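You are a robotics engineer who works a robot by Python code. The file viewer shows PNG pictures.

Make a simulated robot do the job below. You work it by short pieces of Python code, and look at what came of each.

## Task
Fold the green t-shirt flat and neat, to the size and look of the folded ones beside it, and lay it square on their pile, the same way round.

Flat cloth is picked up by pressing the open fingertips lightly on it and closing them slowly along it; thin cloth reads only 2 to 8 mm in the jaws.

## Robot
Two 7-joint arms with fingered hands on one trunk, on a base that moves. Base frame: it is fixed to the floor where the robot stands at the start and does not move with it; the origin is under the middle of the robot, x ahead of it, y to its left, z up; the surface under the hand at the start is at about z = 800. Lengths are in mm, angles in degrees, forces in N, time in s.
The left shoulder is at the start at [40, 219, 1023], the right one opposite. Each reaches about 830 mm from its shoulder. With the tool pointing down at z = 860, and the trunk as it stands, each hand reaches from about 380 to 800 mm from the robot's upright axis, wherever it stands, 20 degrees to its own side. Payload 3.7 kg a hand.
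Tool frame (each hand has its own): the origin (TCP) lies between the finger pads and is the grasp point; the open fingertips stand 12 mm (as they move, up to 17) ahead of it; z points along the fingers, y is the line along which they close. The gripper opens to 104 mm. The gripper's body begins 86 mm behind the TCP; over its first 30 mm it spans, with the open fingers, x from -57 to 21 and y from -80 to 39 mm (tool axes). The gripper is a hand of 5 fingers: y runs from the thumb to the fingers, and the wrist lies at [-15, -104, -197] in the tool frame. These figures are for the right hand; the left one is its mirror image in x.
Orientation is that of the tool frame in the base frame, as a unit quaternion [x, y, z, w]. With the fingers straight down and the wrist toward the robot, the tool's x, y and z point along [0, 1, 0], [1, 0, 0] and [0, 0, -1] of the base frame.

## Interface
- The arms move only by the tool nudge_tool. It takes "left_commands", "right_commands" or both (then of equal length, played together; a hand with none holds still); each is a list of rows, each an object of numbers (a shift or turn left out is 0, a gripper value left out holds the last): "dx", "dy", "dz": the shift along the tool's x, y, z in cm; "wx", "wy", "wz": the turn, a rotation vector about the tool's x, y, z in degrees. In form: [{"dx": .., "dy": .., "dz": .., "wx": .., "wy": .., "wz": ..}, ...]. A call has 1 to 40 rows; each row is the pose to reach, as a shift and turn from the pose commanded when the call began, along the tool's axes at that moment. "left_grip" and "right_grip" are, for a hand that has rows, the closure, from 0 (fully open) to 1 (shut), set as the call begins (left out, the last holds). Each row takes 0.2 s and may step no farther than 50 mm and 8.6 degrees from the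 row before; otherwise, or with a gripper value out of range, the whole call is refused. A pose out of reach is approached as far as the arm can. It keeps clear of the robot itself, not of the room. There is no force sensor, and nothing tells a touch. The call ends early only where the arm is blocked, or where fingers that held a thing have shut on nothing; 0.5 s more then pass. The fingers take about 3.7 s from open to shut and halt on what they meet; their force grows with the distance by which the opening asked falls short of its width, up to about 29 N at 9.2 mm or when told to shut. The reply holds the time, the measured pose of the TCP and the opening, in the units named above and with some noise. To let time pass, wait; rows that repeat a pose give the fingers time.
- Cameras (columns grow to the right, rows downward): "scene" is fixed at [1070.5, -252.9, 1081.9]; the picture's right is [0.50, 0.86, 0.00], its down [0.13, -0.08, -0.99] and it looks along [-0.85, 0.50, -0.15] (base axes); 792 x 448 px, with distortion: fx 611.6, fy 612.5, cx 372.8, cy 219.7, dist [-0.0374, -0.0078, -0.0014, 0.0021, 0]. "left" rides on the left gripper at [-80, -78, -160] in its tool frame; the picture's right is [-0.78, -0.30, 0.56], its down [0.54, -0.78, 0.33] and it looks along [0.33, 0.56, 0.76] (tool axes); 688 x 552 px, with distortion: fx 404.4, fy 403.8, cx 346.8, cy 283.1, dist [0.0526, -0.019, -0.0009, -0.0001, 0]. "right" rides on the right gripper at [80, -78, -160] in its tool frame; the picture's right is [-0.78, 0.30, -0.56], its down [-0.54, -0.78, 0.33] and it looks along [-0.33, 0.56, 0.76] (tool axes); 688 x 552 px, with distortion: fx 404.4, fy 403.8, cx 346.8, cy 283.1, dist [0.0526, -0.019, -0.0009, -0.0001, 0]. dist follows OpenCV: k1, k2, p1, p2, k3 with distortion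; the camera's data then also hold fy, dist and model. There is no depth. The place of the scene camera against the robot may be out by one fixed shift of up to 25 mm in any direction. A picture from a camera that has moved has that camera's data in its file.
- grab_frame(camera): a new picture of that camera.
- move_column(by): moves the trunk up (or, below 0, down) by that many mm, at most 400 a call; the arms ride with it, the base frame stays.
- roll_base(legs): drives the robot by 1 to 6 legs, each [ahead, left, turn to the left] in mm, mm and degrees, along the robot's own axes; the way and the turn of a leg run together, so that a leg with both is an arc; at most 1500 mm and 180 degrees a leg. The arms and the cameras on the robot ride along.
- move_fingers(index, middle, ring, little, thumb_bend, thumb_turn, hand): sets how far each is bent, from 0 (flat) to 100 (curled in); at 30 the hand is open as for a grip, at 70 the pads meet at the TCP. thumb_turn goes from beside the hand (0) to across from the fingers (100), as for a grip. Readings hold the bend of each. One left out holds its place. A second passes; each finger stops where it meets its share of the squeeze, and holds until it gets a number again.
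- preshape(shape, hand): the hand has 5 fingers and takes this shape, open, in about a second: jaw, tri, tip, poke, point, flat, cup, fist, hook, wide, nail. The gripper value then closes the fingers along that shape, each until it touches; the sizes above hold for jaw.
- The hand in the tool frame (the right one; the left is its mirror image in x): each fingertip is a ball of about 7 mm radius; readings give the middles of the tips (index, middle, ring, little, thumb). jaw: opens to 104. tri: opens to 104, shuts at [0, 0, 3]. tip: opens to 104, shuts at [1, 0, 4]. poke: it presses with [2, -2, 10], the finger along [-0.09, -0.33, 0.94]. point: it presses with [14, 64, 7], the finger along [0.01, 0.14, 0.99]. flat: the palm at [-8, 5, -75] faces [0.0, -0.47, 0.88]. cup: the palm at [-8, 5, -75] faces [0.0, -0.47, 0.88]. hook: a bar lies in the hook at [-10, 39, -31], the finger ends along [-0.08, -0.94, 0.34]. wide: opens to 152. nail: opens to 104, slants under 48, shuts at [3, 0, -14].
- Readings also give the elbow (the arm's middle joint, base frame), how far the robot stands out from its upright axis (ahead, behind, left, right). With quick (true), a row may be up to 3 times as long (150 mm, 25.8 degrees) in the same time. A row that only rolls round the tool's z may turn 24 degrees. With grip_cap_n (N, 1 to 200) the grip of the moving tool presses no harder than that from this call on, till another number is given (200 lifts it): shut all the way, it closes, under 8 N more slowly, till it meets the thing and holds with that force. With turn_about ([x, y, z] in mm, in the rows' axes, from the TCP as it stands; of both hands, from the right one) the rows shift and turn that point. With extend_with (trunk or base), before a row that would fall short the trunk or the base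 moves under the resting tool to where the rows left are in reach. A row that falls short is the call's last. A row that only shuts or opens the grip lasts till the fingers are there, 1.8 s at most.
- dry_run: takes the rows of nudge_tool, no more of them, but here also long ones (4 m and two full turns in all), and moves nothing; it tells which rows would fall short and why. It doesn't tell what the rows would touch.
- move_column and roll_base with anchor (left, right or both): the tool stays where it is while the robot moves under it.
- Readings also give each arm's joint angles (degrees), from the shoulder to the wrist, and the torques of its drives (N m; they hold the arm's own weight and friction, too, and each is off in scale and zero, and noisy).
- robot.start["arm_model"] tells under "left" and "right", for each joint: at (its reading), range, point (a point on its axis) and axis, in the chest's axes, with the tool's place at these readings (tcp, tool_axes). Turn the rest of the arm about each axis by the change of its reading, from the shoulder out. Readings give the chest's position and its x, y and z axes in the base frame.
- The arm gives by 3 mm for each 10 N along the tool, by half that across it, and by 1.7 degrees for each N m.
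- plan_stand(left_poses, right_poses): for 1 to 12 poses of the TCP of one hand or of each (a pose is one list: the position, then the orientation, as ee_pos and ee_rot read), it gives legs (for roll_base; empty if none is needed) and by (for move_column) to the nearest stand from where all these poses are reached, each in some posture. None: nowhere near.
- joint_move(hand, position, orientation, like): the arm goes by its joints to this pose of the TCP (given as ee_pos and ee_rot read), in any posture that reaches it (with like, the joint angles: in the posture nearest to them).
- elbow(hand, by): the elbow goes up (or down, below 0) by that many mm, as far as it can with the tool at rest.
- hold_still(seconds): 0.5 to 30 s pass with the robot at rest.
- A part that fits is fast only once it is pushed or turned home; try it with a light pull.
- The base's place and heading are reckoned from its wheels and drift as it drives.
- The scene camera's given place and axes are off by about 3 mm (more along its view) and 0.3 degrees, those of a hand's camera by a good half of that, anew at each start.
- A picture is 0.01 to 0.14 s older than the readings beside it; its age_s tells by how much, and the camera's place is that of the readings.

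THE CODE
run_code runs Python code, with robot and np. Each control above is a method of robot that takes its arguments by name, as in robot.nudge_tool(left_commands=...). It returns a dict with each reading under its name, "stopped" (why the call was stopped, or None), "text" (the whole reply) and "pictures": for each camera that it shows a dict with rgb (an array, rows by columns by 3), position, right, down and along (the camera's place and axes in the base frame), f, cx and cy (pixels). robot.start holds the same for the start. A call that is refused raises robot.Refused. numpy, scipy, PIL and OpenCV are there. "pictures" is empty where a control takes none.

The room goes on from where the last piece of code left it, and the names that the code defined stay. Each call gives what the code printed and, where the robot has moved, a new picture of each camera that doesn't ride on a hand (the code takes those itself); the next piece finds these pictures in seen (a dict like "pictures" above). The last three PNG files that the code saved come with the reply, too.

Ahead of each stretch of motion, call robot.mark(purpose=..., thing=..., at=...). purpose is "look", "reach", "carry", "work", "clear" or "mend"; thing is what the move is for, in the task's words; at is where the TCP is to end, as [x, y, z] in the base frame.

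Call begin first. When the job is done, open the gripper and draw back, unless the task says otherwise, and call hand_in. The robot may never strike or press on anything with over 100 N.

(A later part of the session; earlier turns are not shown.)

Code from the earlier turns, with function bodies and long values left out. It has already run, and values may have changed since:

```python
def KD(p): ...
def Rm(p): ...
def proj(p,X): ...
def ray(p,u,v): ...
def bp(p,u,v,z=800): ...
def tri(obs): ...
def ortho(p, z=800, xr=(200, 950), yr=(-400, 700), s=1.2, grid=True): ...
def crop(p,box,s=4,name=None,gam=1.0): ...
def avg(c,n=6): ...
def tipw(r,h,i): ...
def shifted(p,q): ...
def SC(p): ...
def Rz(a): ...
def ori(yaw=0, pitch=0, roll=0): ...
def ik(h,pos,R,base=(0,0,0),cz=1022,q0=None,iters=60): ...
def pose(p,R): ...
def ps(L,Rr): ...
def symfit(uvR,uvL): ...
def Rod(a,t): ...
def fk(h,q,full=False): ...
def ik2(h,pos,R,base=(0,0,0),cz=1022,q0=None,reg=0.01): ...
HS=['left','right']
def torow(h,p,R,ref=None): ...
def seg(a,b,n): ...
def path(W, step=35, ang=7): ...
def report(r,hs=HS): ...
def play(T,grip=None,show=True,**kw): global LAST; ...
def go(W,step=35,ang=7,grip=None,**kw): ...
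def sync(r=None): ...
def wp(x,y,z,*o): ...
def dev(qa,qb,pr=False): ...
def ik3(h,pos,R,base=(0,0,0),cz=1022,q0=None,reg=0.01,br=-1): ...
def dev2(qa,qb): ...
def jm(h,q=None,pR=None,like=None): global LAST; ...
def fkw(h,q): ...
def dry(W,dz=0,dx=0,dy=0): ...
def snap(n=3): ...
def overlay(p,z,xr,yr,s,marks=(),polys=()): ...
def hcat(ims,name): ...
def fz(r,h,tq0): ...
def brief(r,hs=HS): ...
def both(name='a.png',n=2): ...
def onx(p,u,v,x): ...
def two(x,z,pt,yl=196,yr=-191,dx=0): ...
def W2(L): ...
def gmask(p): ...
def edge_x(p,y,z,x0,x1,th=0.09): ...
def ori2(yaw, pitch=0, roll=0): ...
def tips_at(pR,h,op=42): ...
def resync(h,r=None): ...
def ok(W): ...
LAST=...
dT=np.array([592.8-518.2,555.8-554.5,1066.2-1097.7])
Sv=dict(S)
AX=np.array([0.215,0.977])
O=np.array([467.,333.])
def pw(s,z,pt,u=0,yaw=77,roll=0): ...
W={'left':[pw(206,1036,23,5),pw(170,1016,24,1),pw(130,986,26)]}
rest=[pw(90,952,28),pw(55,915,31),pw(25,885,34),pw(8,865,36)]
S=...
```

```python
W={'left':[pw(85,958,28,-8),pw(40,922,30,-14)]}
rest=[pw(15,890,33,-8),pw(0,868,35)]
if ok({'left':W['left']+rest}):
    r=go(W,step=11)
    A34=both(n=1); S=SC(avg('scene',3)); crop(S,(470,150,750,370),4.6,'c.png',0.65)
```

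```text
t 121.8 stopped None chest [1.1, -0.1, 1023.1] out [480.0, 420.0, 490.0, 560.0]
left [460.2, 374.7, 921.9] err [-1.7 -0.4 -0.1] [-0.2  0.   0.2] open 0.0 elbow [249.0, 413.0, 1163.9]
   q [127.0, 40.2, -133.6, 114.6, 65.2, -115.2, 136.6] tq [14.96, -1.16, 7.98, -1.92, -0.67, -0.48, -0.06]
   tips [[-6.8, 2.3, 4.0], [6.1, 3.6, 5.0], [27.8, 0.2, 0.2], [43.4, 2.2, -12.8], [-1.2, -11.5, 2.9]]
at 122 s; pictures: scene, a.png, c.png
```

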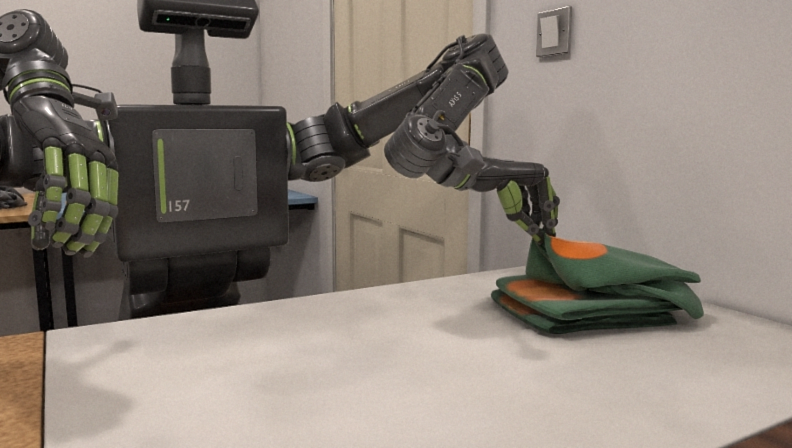

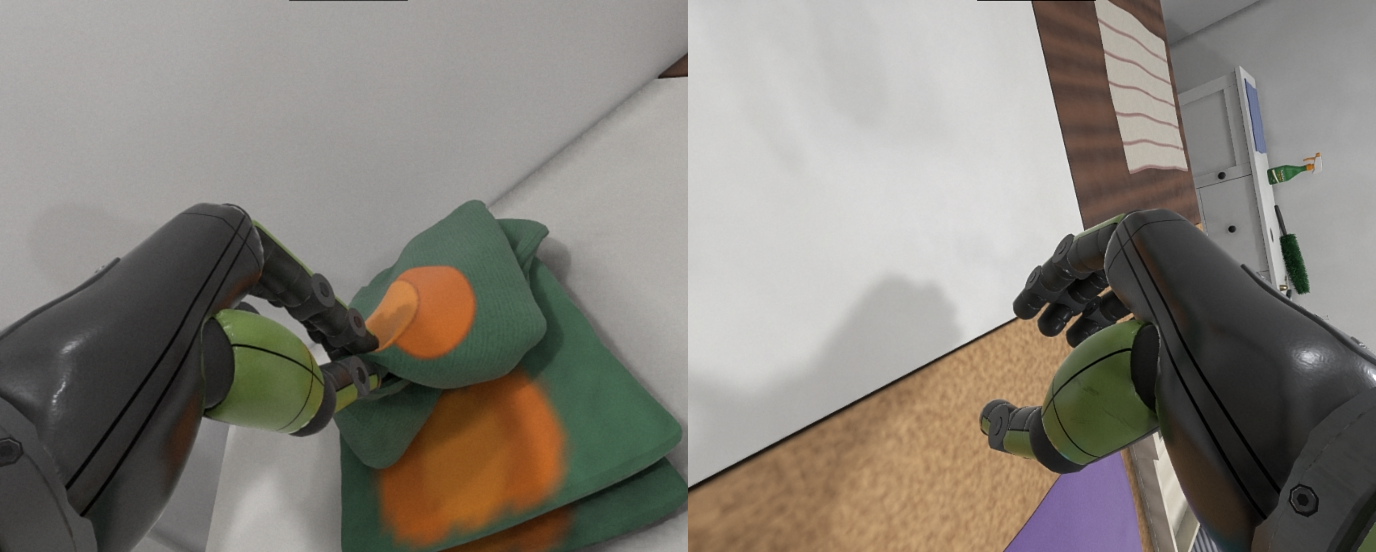

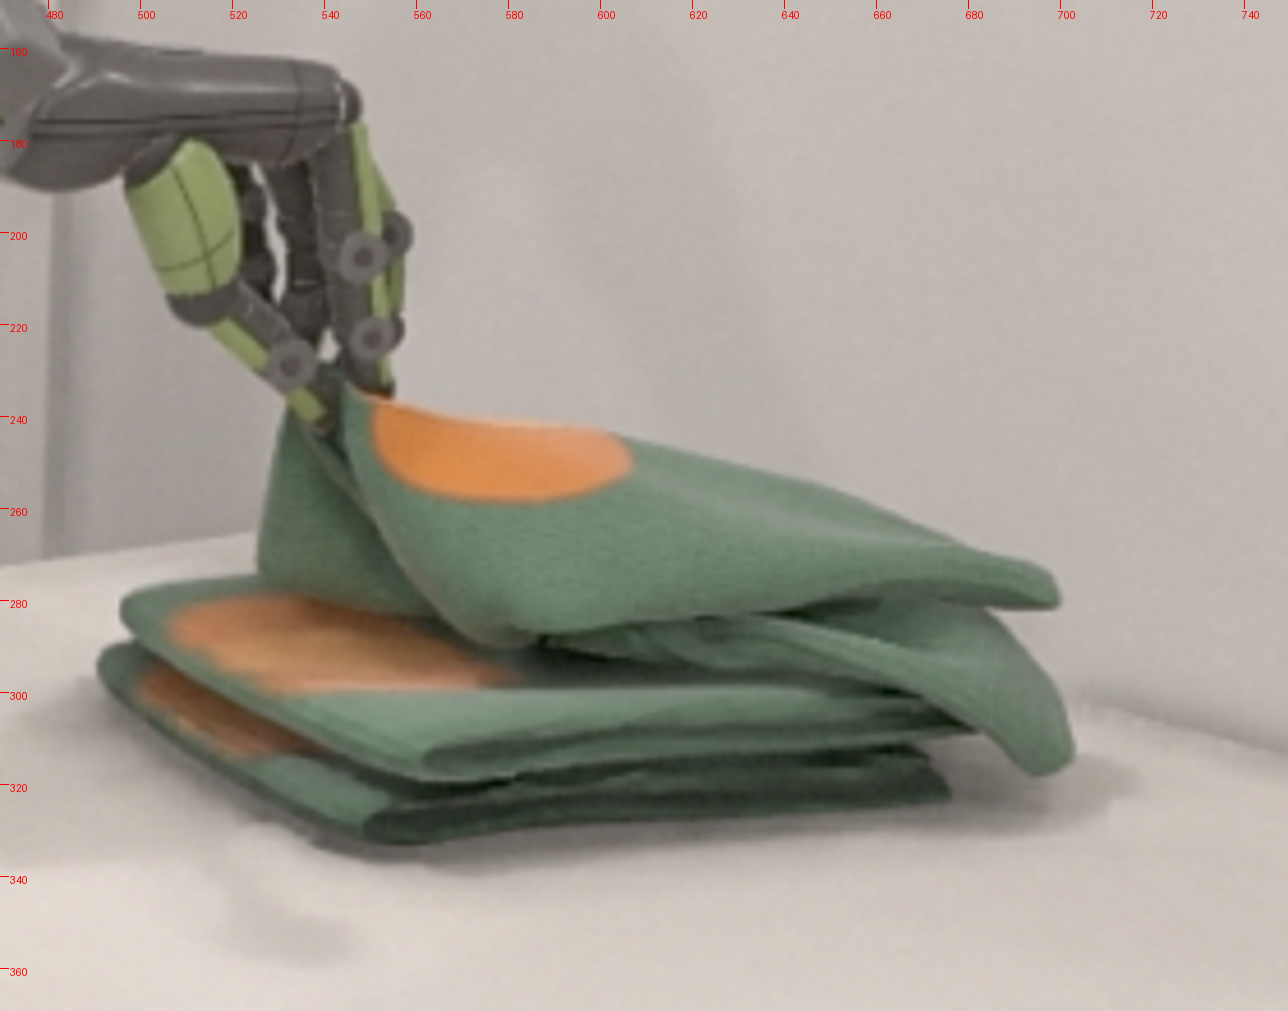

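```python
PILE=[O+s*AX+u*np.array([AX[1],-AX[0]]) for s,u in [(0,-88),(0,88),(200,88),(220,53),(207,0),(220,-53),(200,-88),(0,-88)]]
hcat([overlay(A34['left'],z,(340,660),(290,620),2.3,polys=[PILE]) for z in (836,860)],'a.png')
crop(A34['left'],(320,180,688,552),3,'b.png',0.7)
print('far fold',tri([(S,586,288),(A34['left'],545,335)]),'near fold',tri([(S,526,274),(A34['left'],378,467)]),'collar far',tri([(S,700,280),(A34['left'],478,201)]),'hem far',tri([(S,702,314),(A34['left'],548,230)]),sep='\n')
```

```text
far fold
(array([537.48028445, 381.26364889, 856.34776637]), [array([ 0.9, -0.7]), array([0.9, 2.8])])
near fold
(array([418.66953341, 387.49286157, 846.62700253]), [array([ 0.3, -0.1]), array([0. , 0.8])])
collar far
(array([590.45430933, 551.33672056, 857.59763926]), [array([ 1. , -1.7]), array([1.4, 2.7])])
hem far
(array([615.76506314, 517.86336051, 816.96539679]), [array([-1. ,  1.2]), array([-1. , -2.3])])
at 122 s; pictures: a.png, b.png
```

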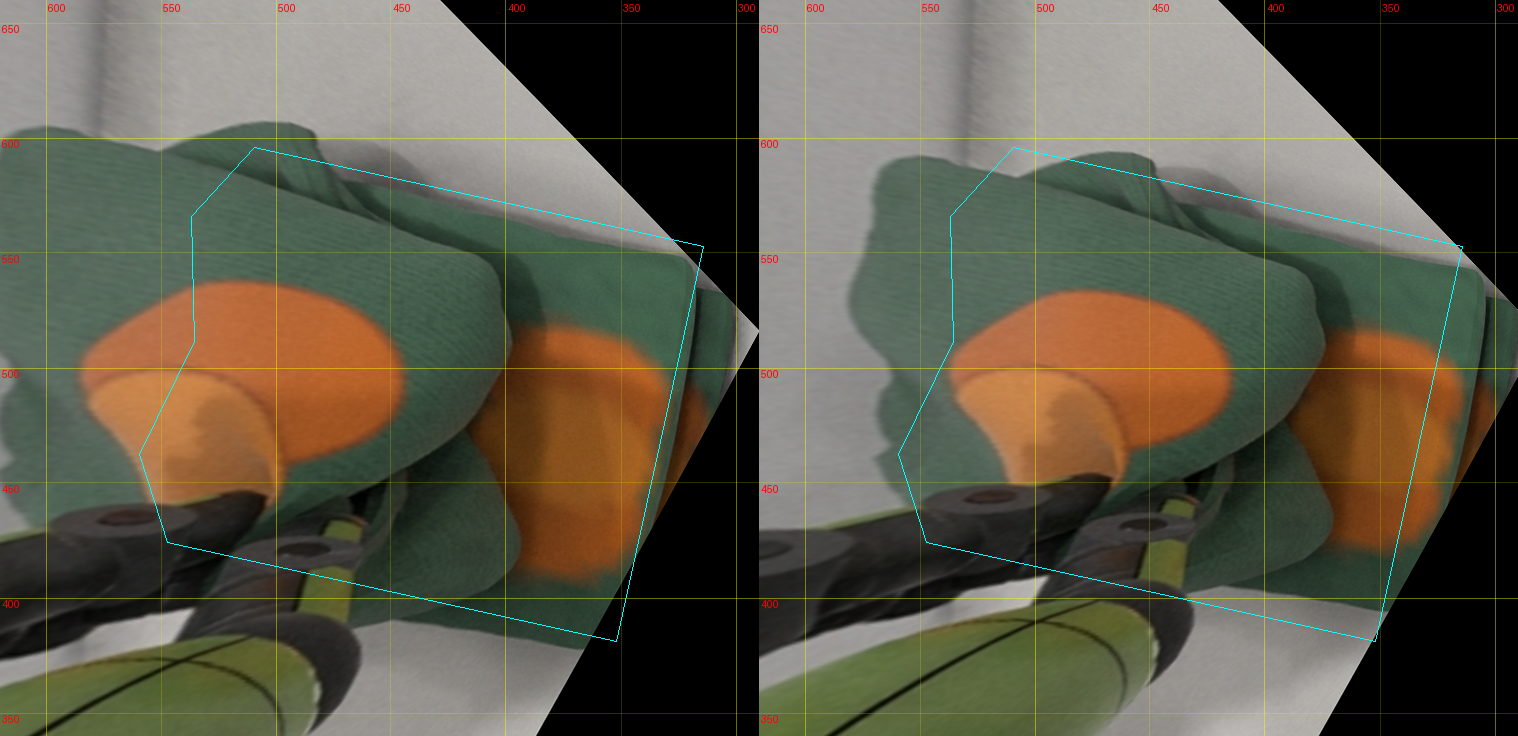

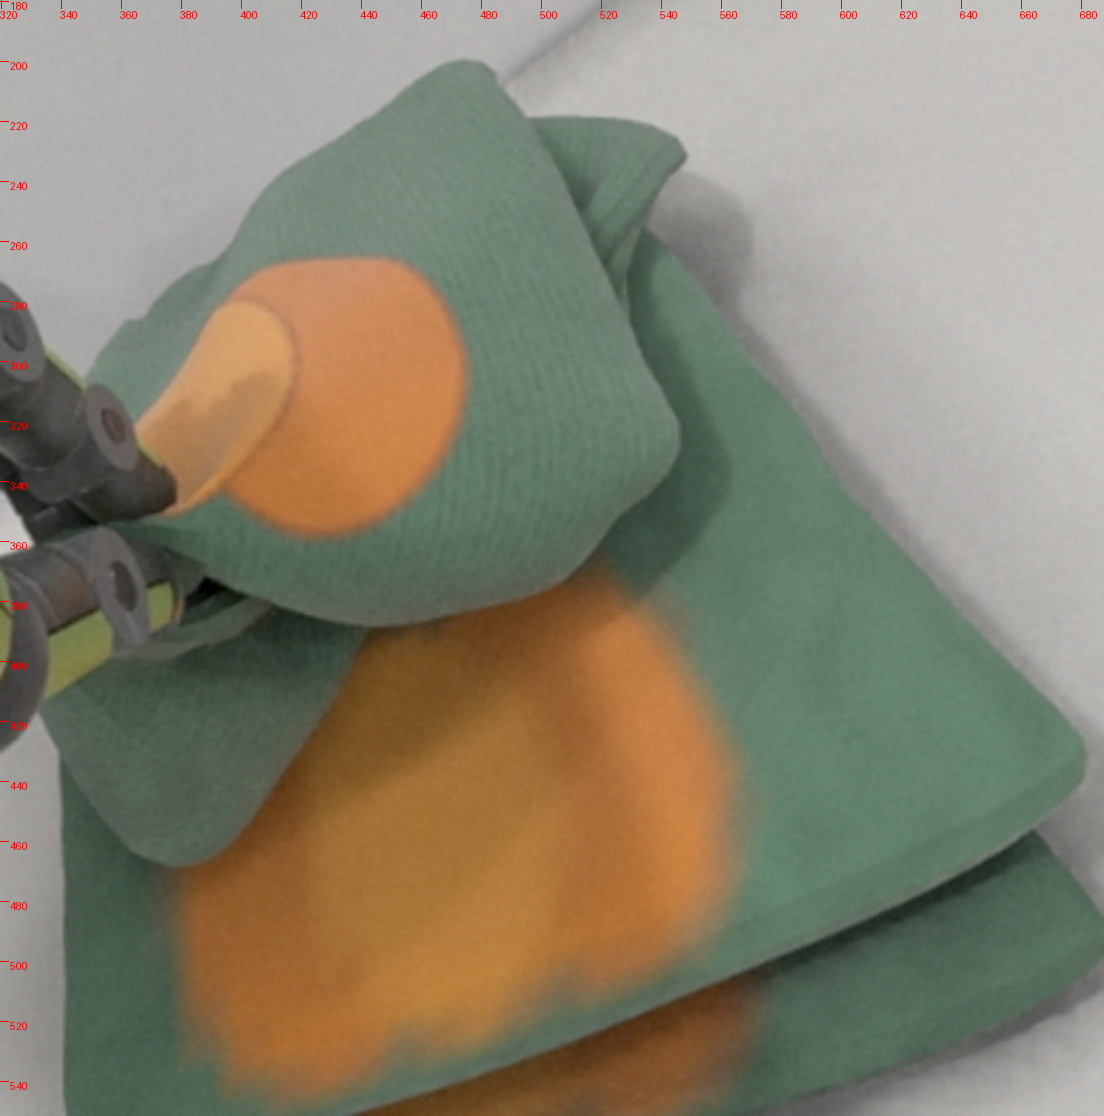

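```python
W={'left':[pw(20,900,32,-18),pw(6,882,34,-12),pw(-4,868,35,0)]}
if ok(W):
    r=go(W,step=8)
    A35=both(n=1); S=SC(avg('scene',3)); crop(S,(470,150,750,370),4.6,'c.png',0.65)
    hcat([overlay(A35['left'],z,(340,660),(290,620),2.3,polys=[PILE]) for z in (836,860)],'b.png')
```

```text
t 125.2 stopped None chest [1.2, -0.7, 1021.7] out [480.0, 420.0, 420.0, 560.0]
left [464.6, 329.0, 868.5] err [-1.5 -0.1  0.5] [-0.2 -0.1  0.2] open 0.0 elbow [301.0, 350.0, 1148.0]
   q [118.6, 26.9, -136.9, 111.6, 69.5, -115.2, 150.8] tq [16.69, 0.21, 6.9, -1.29, -0.56, -0.49, 0.01]
   tips [[-6.8, 2.3, 4.0], [6.1, 3.6, 5.0], [27.8, 0.2, 0.2], [43.4, 2.2, -12.8], [-1.2, -11.5, 2.9]]
at 126 s; pictures: scene, a.png, c.png, b.png
```

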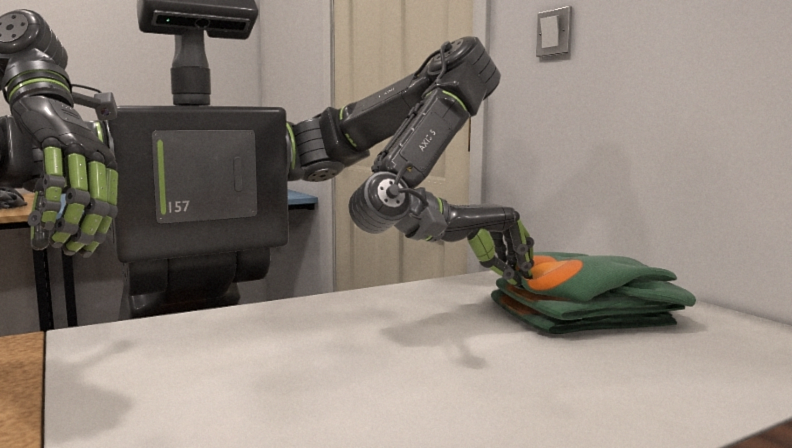

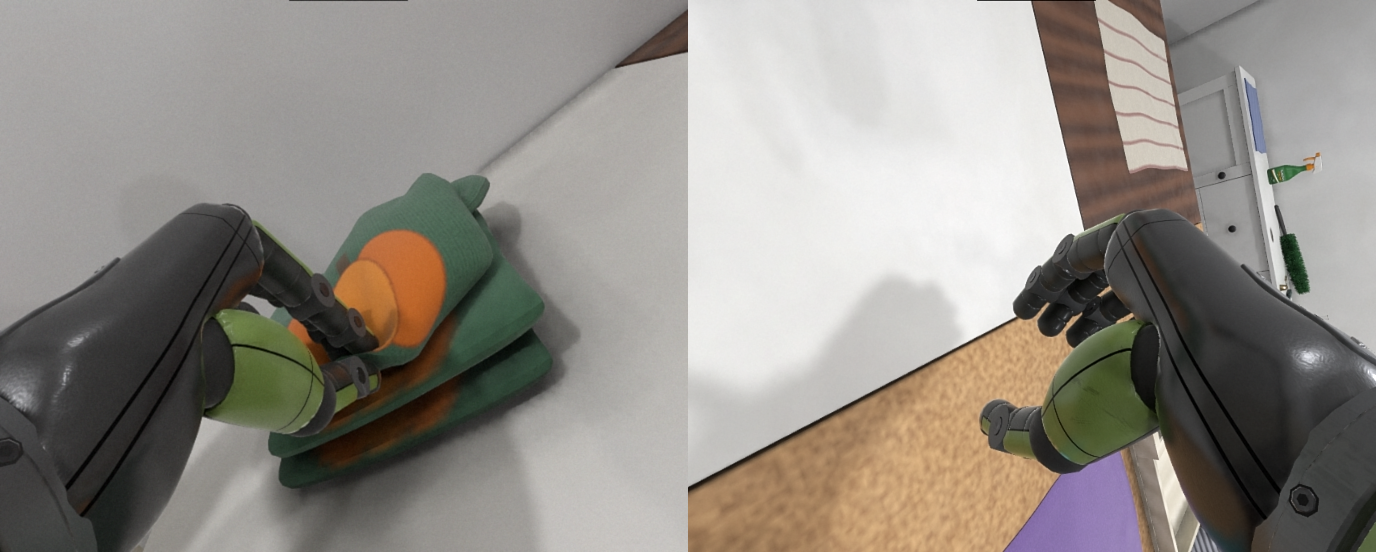

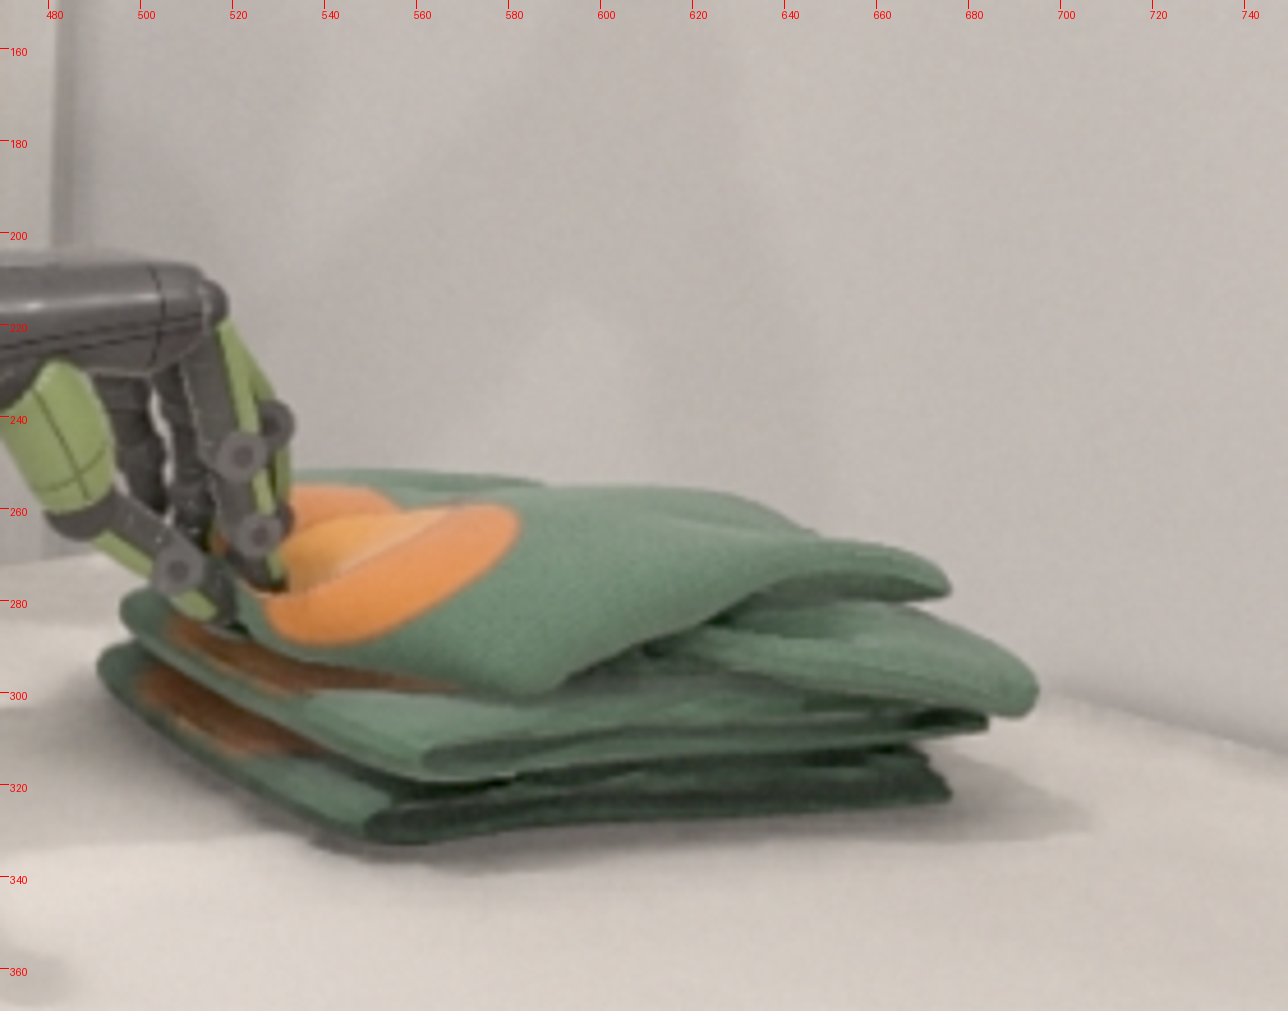

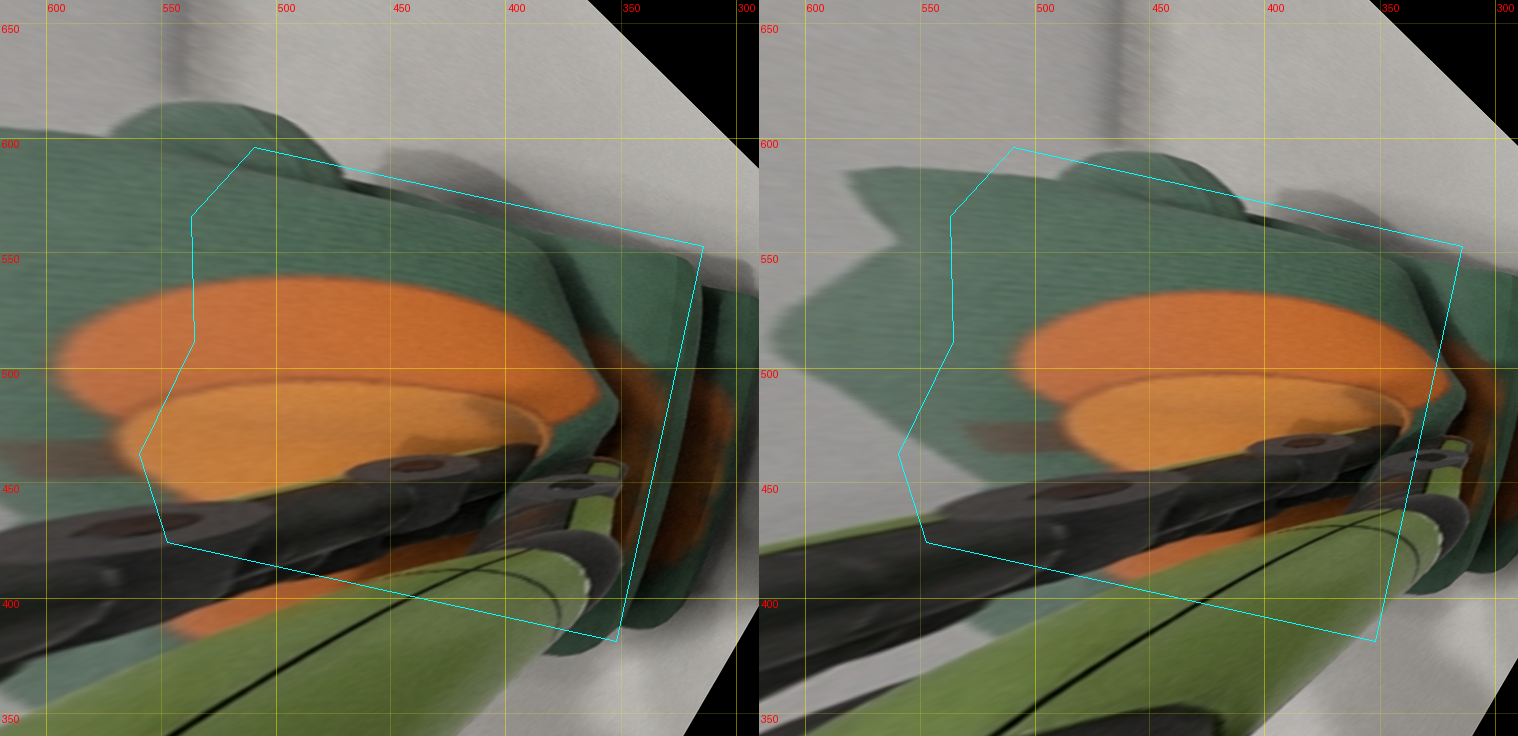

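```python
robot.mark(purpose='clear',thing='folded green t-shirt on the pile',at=[462,280,950])
W={'left':[pw(-5,868,35),pw(-7,868,35),pw(-10,869,35),pw(-15,871,34),pw(-35,885,30),pw(-50,950,18,10,70)]}
if ok(W):
    r=go(W,step=[8,8,8,8,10,18],grip=0.55)
    A36=both(n=2); S=SC(avg('scene',4)); crop(S,(470,200,750,370),5,'c.png',0.65)
    hcat([overlay(A36['left'],z,(340,660),(290,620),2.3,polys=[PILE]) for z in (850,875)],'b.png')
```

```text
t 129.1 stopped None chest [0.9, -0.8, 1023.1] out [500.0, 420.0, 450.0, 560.0]
left [463.9, 282.6, 950.9] err [-2.1  0.6  0.9] [ 0.2 -0.1  0.1] open 46.4 elbow [253.9, 379.1, 1195.0]
   q [131.1, 33.2, -124.9, 112.5, 79.7, -110.0, 133.6] tq [14.13, -0.76, 7.52, -2.22, -0.74, -0.33, 0.01]
   tips [[-5.5, 29.8, 4.6], [11.6, 30.6, 4.5], [27.8, 30.7, 0.5], [42.9, 32.8, -11.6], [-0.4, -32.0, 3.2]]
at 129 s; pictures: scene, a.png, c.png, b.png
```

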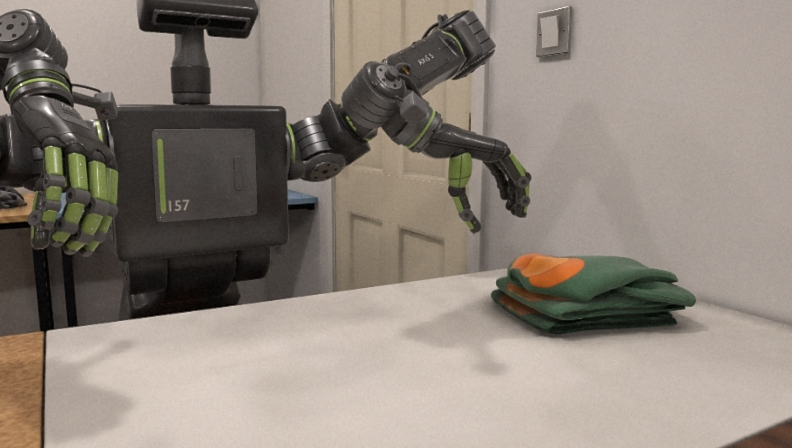

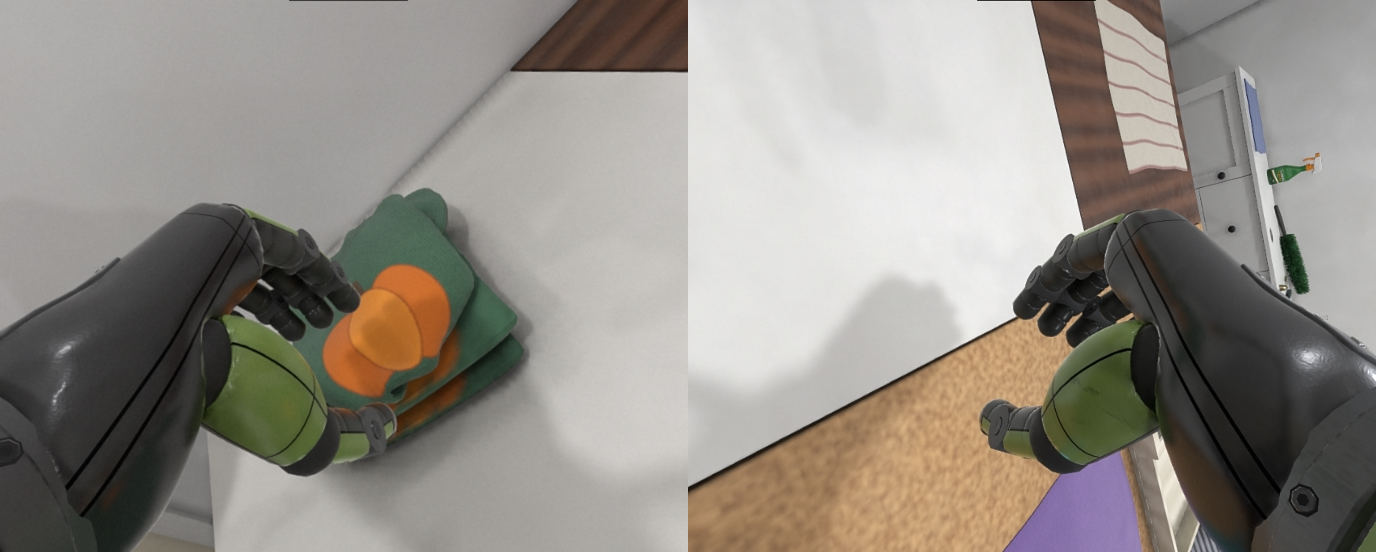

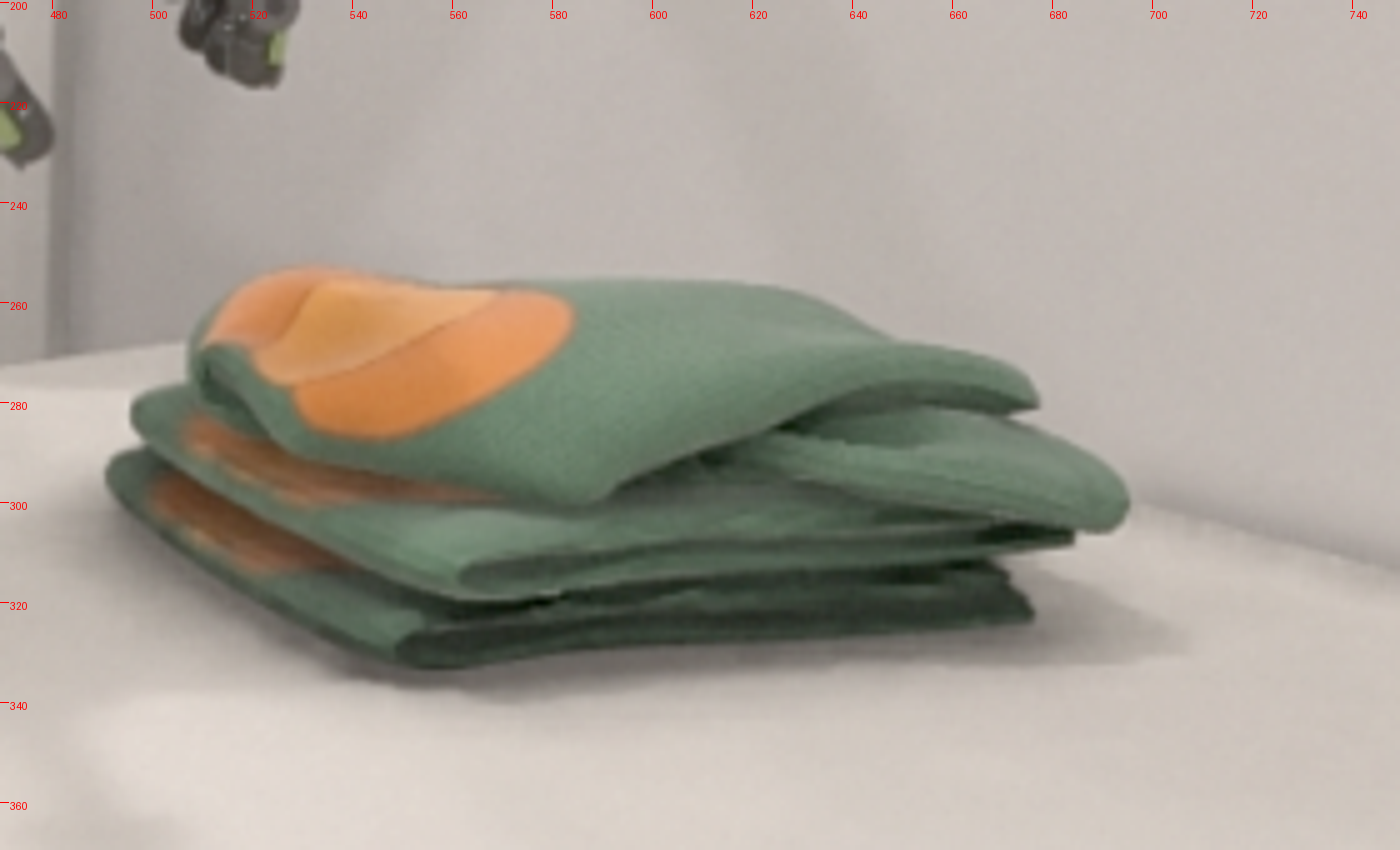

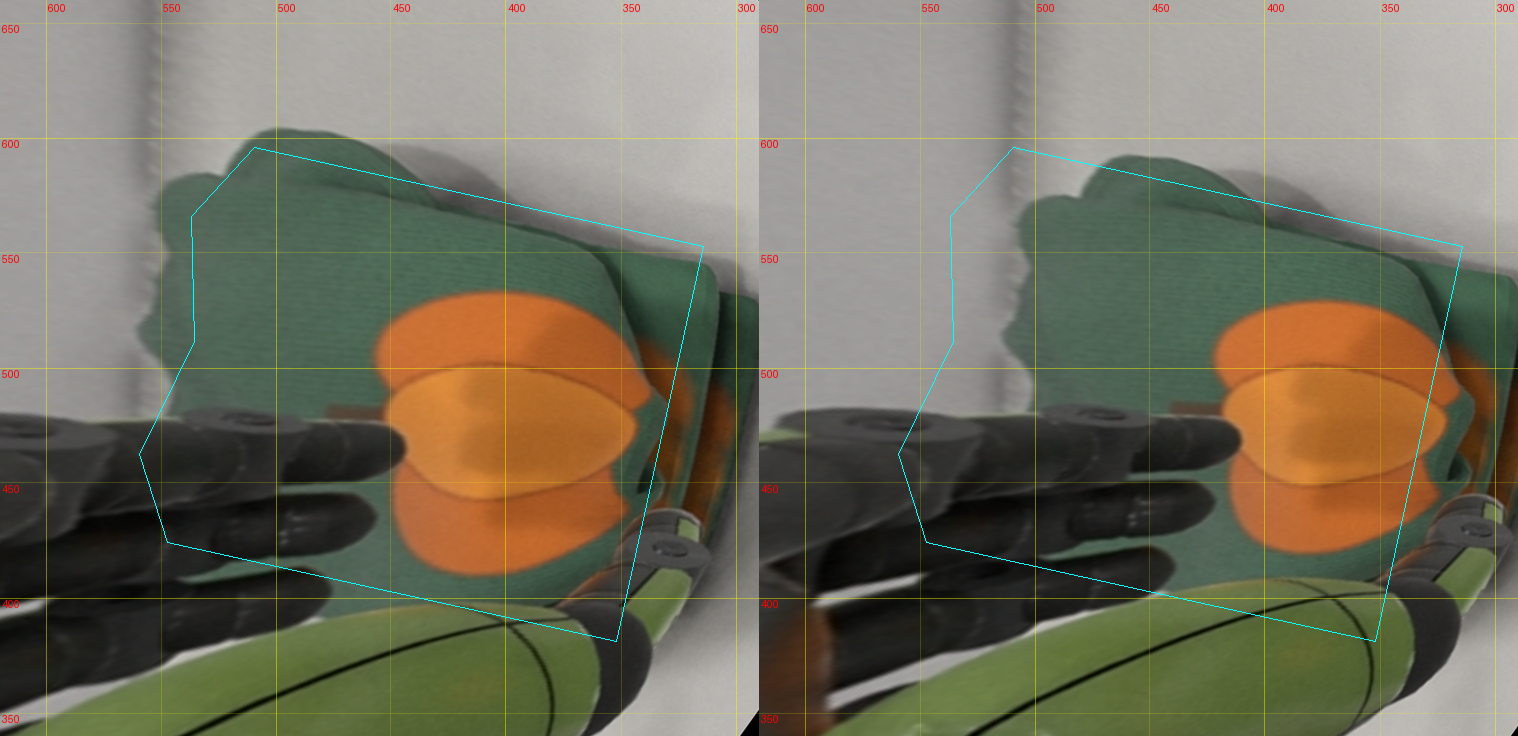

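```python
for ly,lp,ry,rp,rr in [(75,45,60,40,0),(65,45,60,40,0),(70,40,65,35,-10),(60,50,55,45,0),(75,40,50,35,0)]:
    W={'left':[wp(530,290,910,ly,lp-10),wp(532,325,866,ly,lp),wp(540,372,854,ly,lp),wp(545,350,900,ly,lp),wp(540,322,856,ly,lp)],
       'right':[wp(380,200,930,ry,rp-20,rr-10),wp(375,335,868,ry,rp,rr),wp(405,390,854,ry,rp,rr),wp(392,380,900,ry,rp,rr),wp(388,355,856,ry,rp,rr)]}
    print(ly,lp,ry,rp,rr,ok(W))
    for h in HS:
        q,e,pts=ik3(h,*W[h][2],q0=LAST[h+'_joint angles'],br=-1 if h=='left' else 0); print('   ',h,round(e),q.round(),pts[3].round(),pts[5].round())
```

```text
left hand would fall short: row 1 (row 1: the arm would meet the other arm; short by 25.0 mm and 6.0 degrees; another posture of the arm reaches the last pose; with extend_with the robot looks for a place from which the 
right hand would fall short: row 1, 2, 3, 4, 5 (row 1: the arm would meet the other arm; short by 123.0 mm and 10.0 degrees; another posture of the arm reaches the last pose; with extend_with the robot looks for a place 
75 45 60 40 0 False
    left 0 [ 111.   23. -143.   94.   56. -110.  142.] [ 323.  333. 1114.] [470. 170. 920.]
    right 20 [  72.  -19.  -85.   74. -160.   34. -126.] [320. -97. 932.] [335. 195. 953.]
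left hand would fall short: row 1, 3 (row 1: the arm would meet the other arm; short by 24.0 mm and 6.0 degrees; another posture of the arm reaches the last pose; with extend_with the robot looks for a place from which t
right hand would fall short: row 1, 2, 3, 4, 5 (row 1: the arm would meet the other arm; short by 135.0 mm and 11.0 degrees; another posture of the arm reaches the last pose; with extend_with the robot looks for a place 
65 45 60 40 0 False
    left 0 [ 113.   29. -143.  103.   45. -108.  141.] [ 309.  361. 1117.] [436. 185. 920.]
    right 20 [  72.  -19.  -85.   74. -160.   34. -126.] [320. -97. 932.] [335. 195. 953.]
left hand would fall short: row 1 (row 1: the arm would meet the other arm; short by 18.0 mm and 2.0 degrees; another posture of the arm reaches the last pose; with extend_with the robot looks for a place from which the 
right hand would fall short: row 1, 2 (row 1: the arm would meet the other arm; short by 114.0 mm and 8.0 degrees; another posture of the arm reaches the last pose; with extend_with the robot looks for a place from which
70 40 65 35 -10 False
    left 0 [ 114.   27. -143.  100.   54. -105.  140.] [ 310.  353. 1128.] [455. 183. 938.]
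    right 22 [  78.  -19.  -90.   76. -160.   39. -123.] [328. -97. 963.] [321. 197. 962.]
left hand would fall short: row 1 (row 1: the arm would meet the other arm; short by 25.0 mm and 8.0 degrees; another posture of the arm reaches the last pose; with extend_with the robot looks for a place from which the 
right hand would fall short: row 1, 2, 3, 4, 5 (row 1: the arm would meet the other arm; short by 144.0 mm and 12.0 degrees; another posture of the arm reaches the last pose; with extend_with the robot looks for a place 
60 50 55 45 0 False
    left 1 [ 110.   31. -143.  107.   36. -111.  141.] [ 308.  372. 1104.] [418. 191. 902.]
    right 43 [  72.  -19.  -84.   73. -160.   35. -125.] [321. -97. 934.] [337. 195. 957.]
right hand would fall short: row 1, 3, 4 (row 1: the arm would meet the other arm; short by 90.0 mm and 5.0 degrees; another posture of the arm reaches the last pose; with extend_with the robot looks for a place from whi
75 40 50 35 0 False
    left 0 [ 113.   25. -142.   95.   58. -107.  140.] [ 316.  342. 1123.] [472. 176. 938.]
    right 32 [  82.  -19.  -93.   78. -160.   44. -107.] [331. -97. 979.] [314. 196. 967.]
at 129 s; pictures: scene
```

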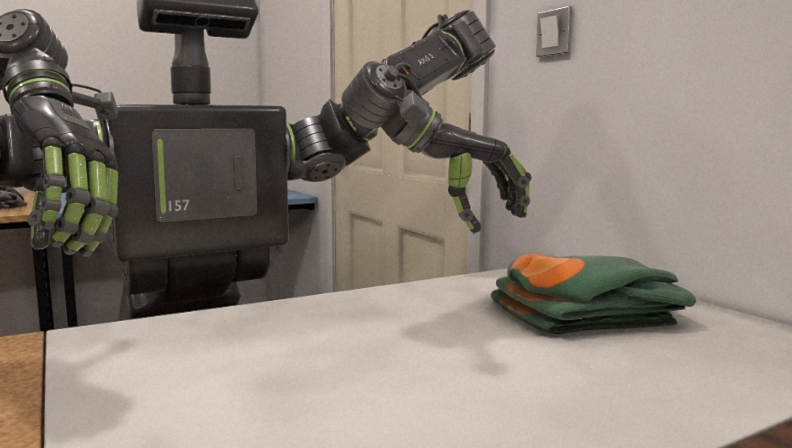

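```python
def su(X): d=np.array(X[:2])-O; return np.array([d@AX,d@np.array([AX[1],-AX[0]]),X[2]]).round()
def T_(n,obs):
    X,res=tri(obs); print(n,X.round(),'suz',su(X),res)
T_('far corner',[(S,589,298),(A36['left'],473,275),(A35['left'],494,250)])
T_('shoulder far',[(S,677,280),(A36['left'],397,195),(A35['left'],428,174)])
T_('hem far',[(S,695,300),(A36['left'],438,194),(A35['left'],484,177)])
T_('pumpkin far notch',[(S,529,277),(A36['left'],423,358)])
T_('pumpkin top notch',[(S,569,258),(A36['left'],373,289)])
T_('pile corner',[(S,562,315),(A36['left'],517,319),(A35['left'],544,305)])
crop(A36['left'],(290,170,550,470),4.2,'a.png',0.65)
crop(A35['left'],(260,160,570,500),3.6,'b.png',0.6)
```

```text
far corner [553. 368. 849.] suz [ 53.  77. 849.] [array([ 0.2, -0.6]), array([ 0.2, -0.5]), array([0.6, 1.9])]
shoulder far [578. 515. 864.] suz [202.  69. 864.] [array([ 0.4, -4.5]), array([-1. , -0.7]), array([6.2, 5.9])]
hem far [611. 505. 838.] suz [199. 104. 838.] [array([-1.7,  0.8]), array([-2. , -3.8]), array([2.1, 2.4])]
pumpkin far notch [482. 331. 864.] suz [  1.  15. 864.] [array([-0.1,  0. ]), array([-0. , -0.1])]
pumpkin top notch [491. 397. 885.] suz [ 68.   9. 885.] [array([ 0.5, -0.5]), array([0.5, 1.2])]
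pile corner [548. 326. 831.] suz [ 11.  81. 831.] [array([ 0.1, -0.6]), array([-0.3, -1.8]), array([1.4, 3.8])]
at 129 s; pictures: a.png, b.png
```

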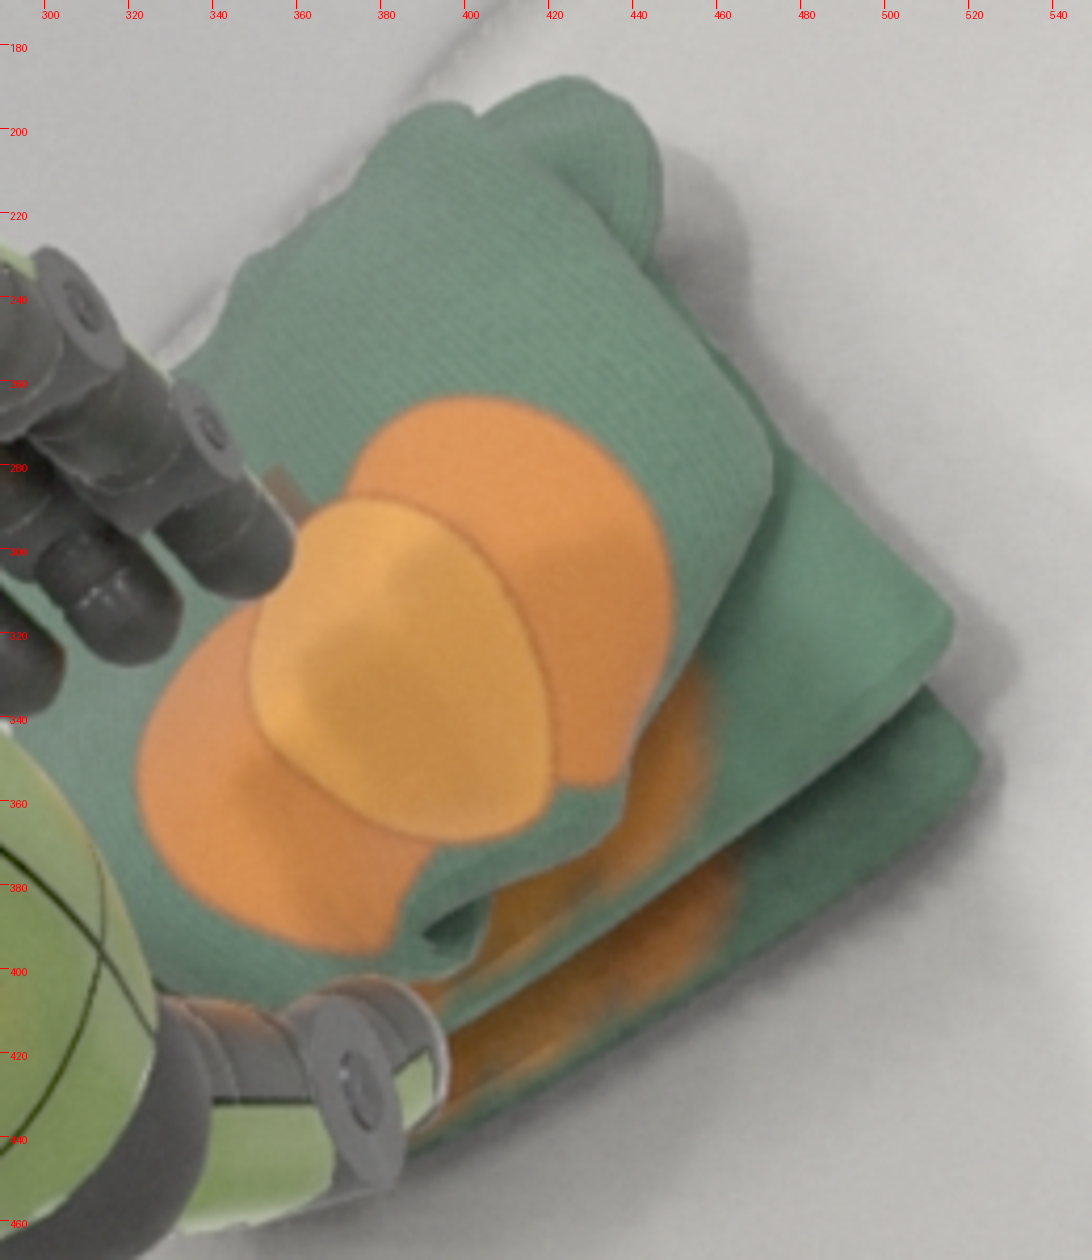

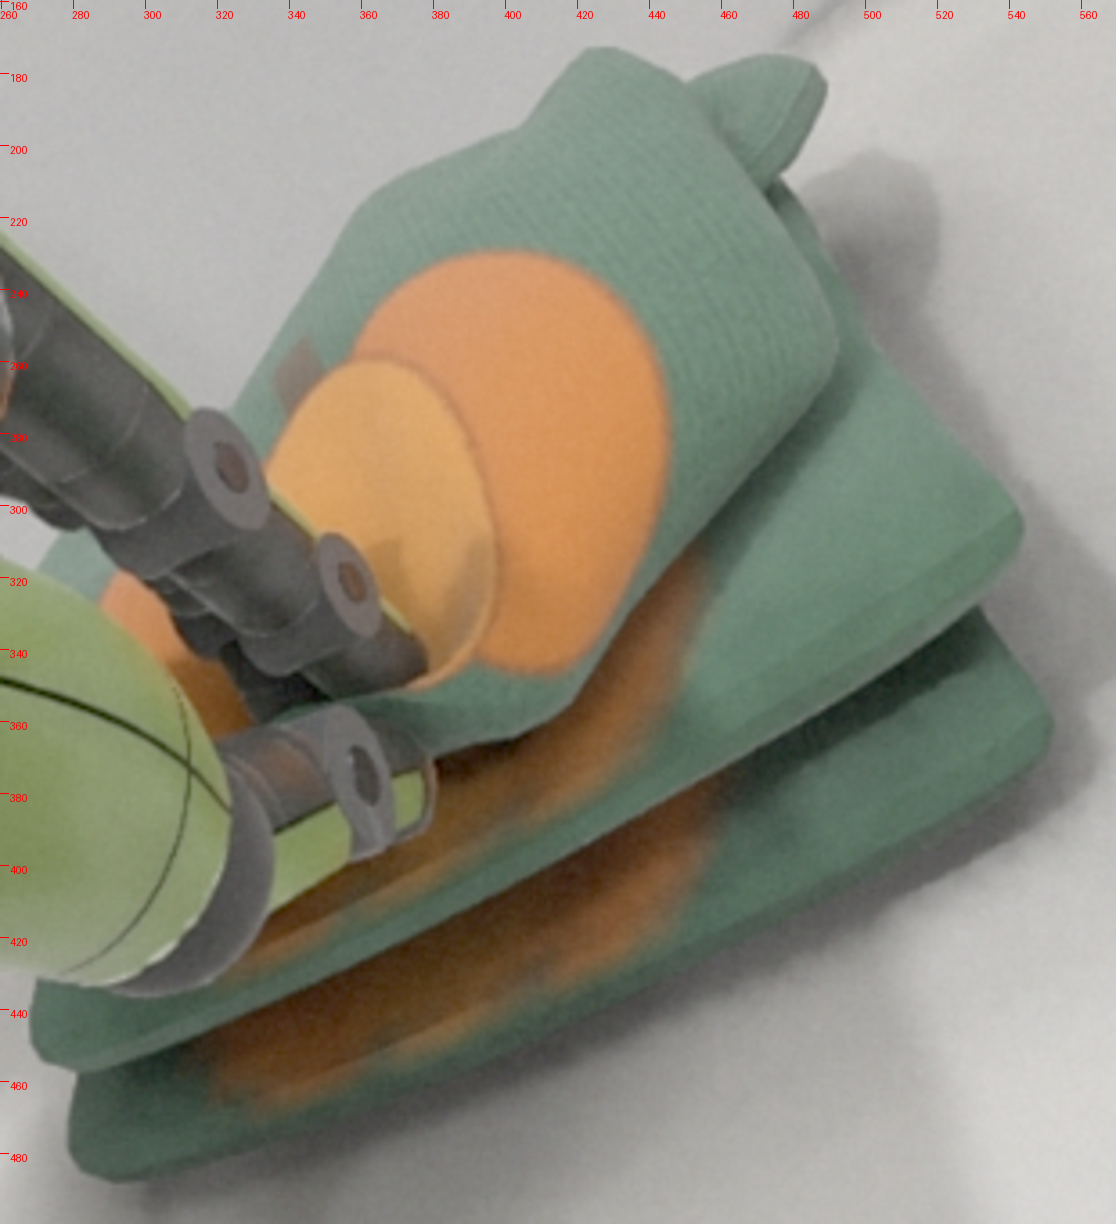

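```python
robot.mark(purpose='mend',thing='folded green t-shirt, tucked fold corners',at=[405,410,950])
W={'left':[wp(435,330,960,45,10),wp(400,390,965,15,0)]}
if ok(W):
    r=go(W,step=25,ang=6)
    A37=both(n=3)
    hcat([overlay(A37['left'],z,(340,660),(290,620),2.3,polys=[PILE]) for z in (836,865)],'b.png')
    crop(A37['left'],(300,100,688,552),2.6,'c.png',0.65)
```

```text
t 132.4 stopped None chest [0.3, 0.4, 1023.0] out [480.0, 420.0, 600.0, 560.0]
left [398.2, 389.7, 964.4] err [-1.8 -0.3 -0.6] [-0.1 -0.3  0.1] open 46.4 elbow [70.2, 534.1, 1052.0]
   q [148.3, 85.9, -120.8, 122.8, 79.3, -87.1, 49.8] tq [7.27, -6.68, 9.24, -1.13, -0.7, 0.52, -0.01]
   tips [[-5.5, 29.8, 4.6], [11.6, 30.6, 4.5], [27.8, 30.7, 0.5], [42.9, 32.8, -11.6], [-0.4, -32.0, 3.2]]
at 132 s; pictures: scene, a.png, b.png, c.png
```

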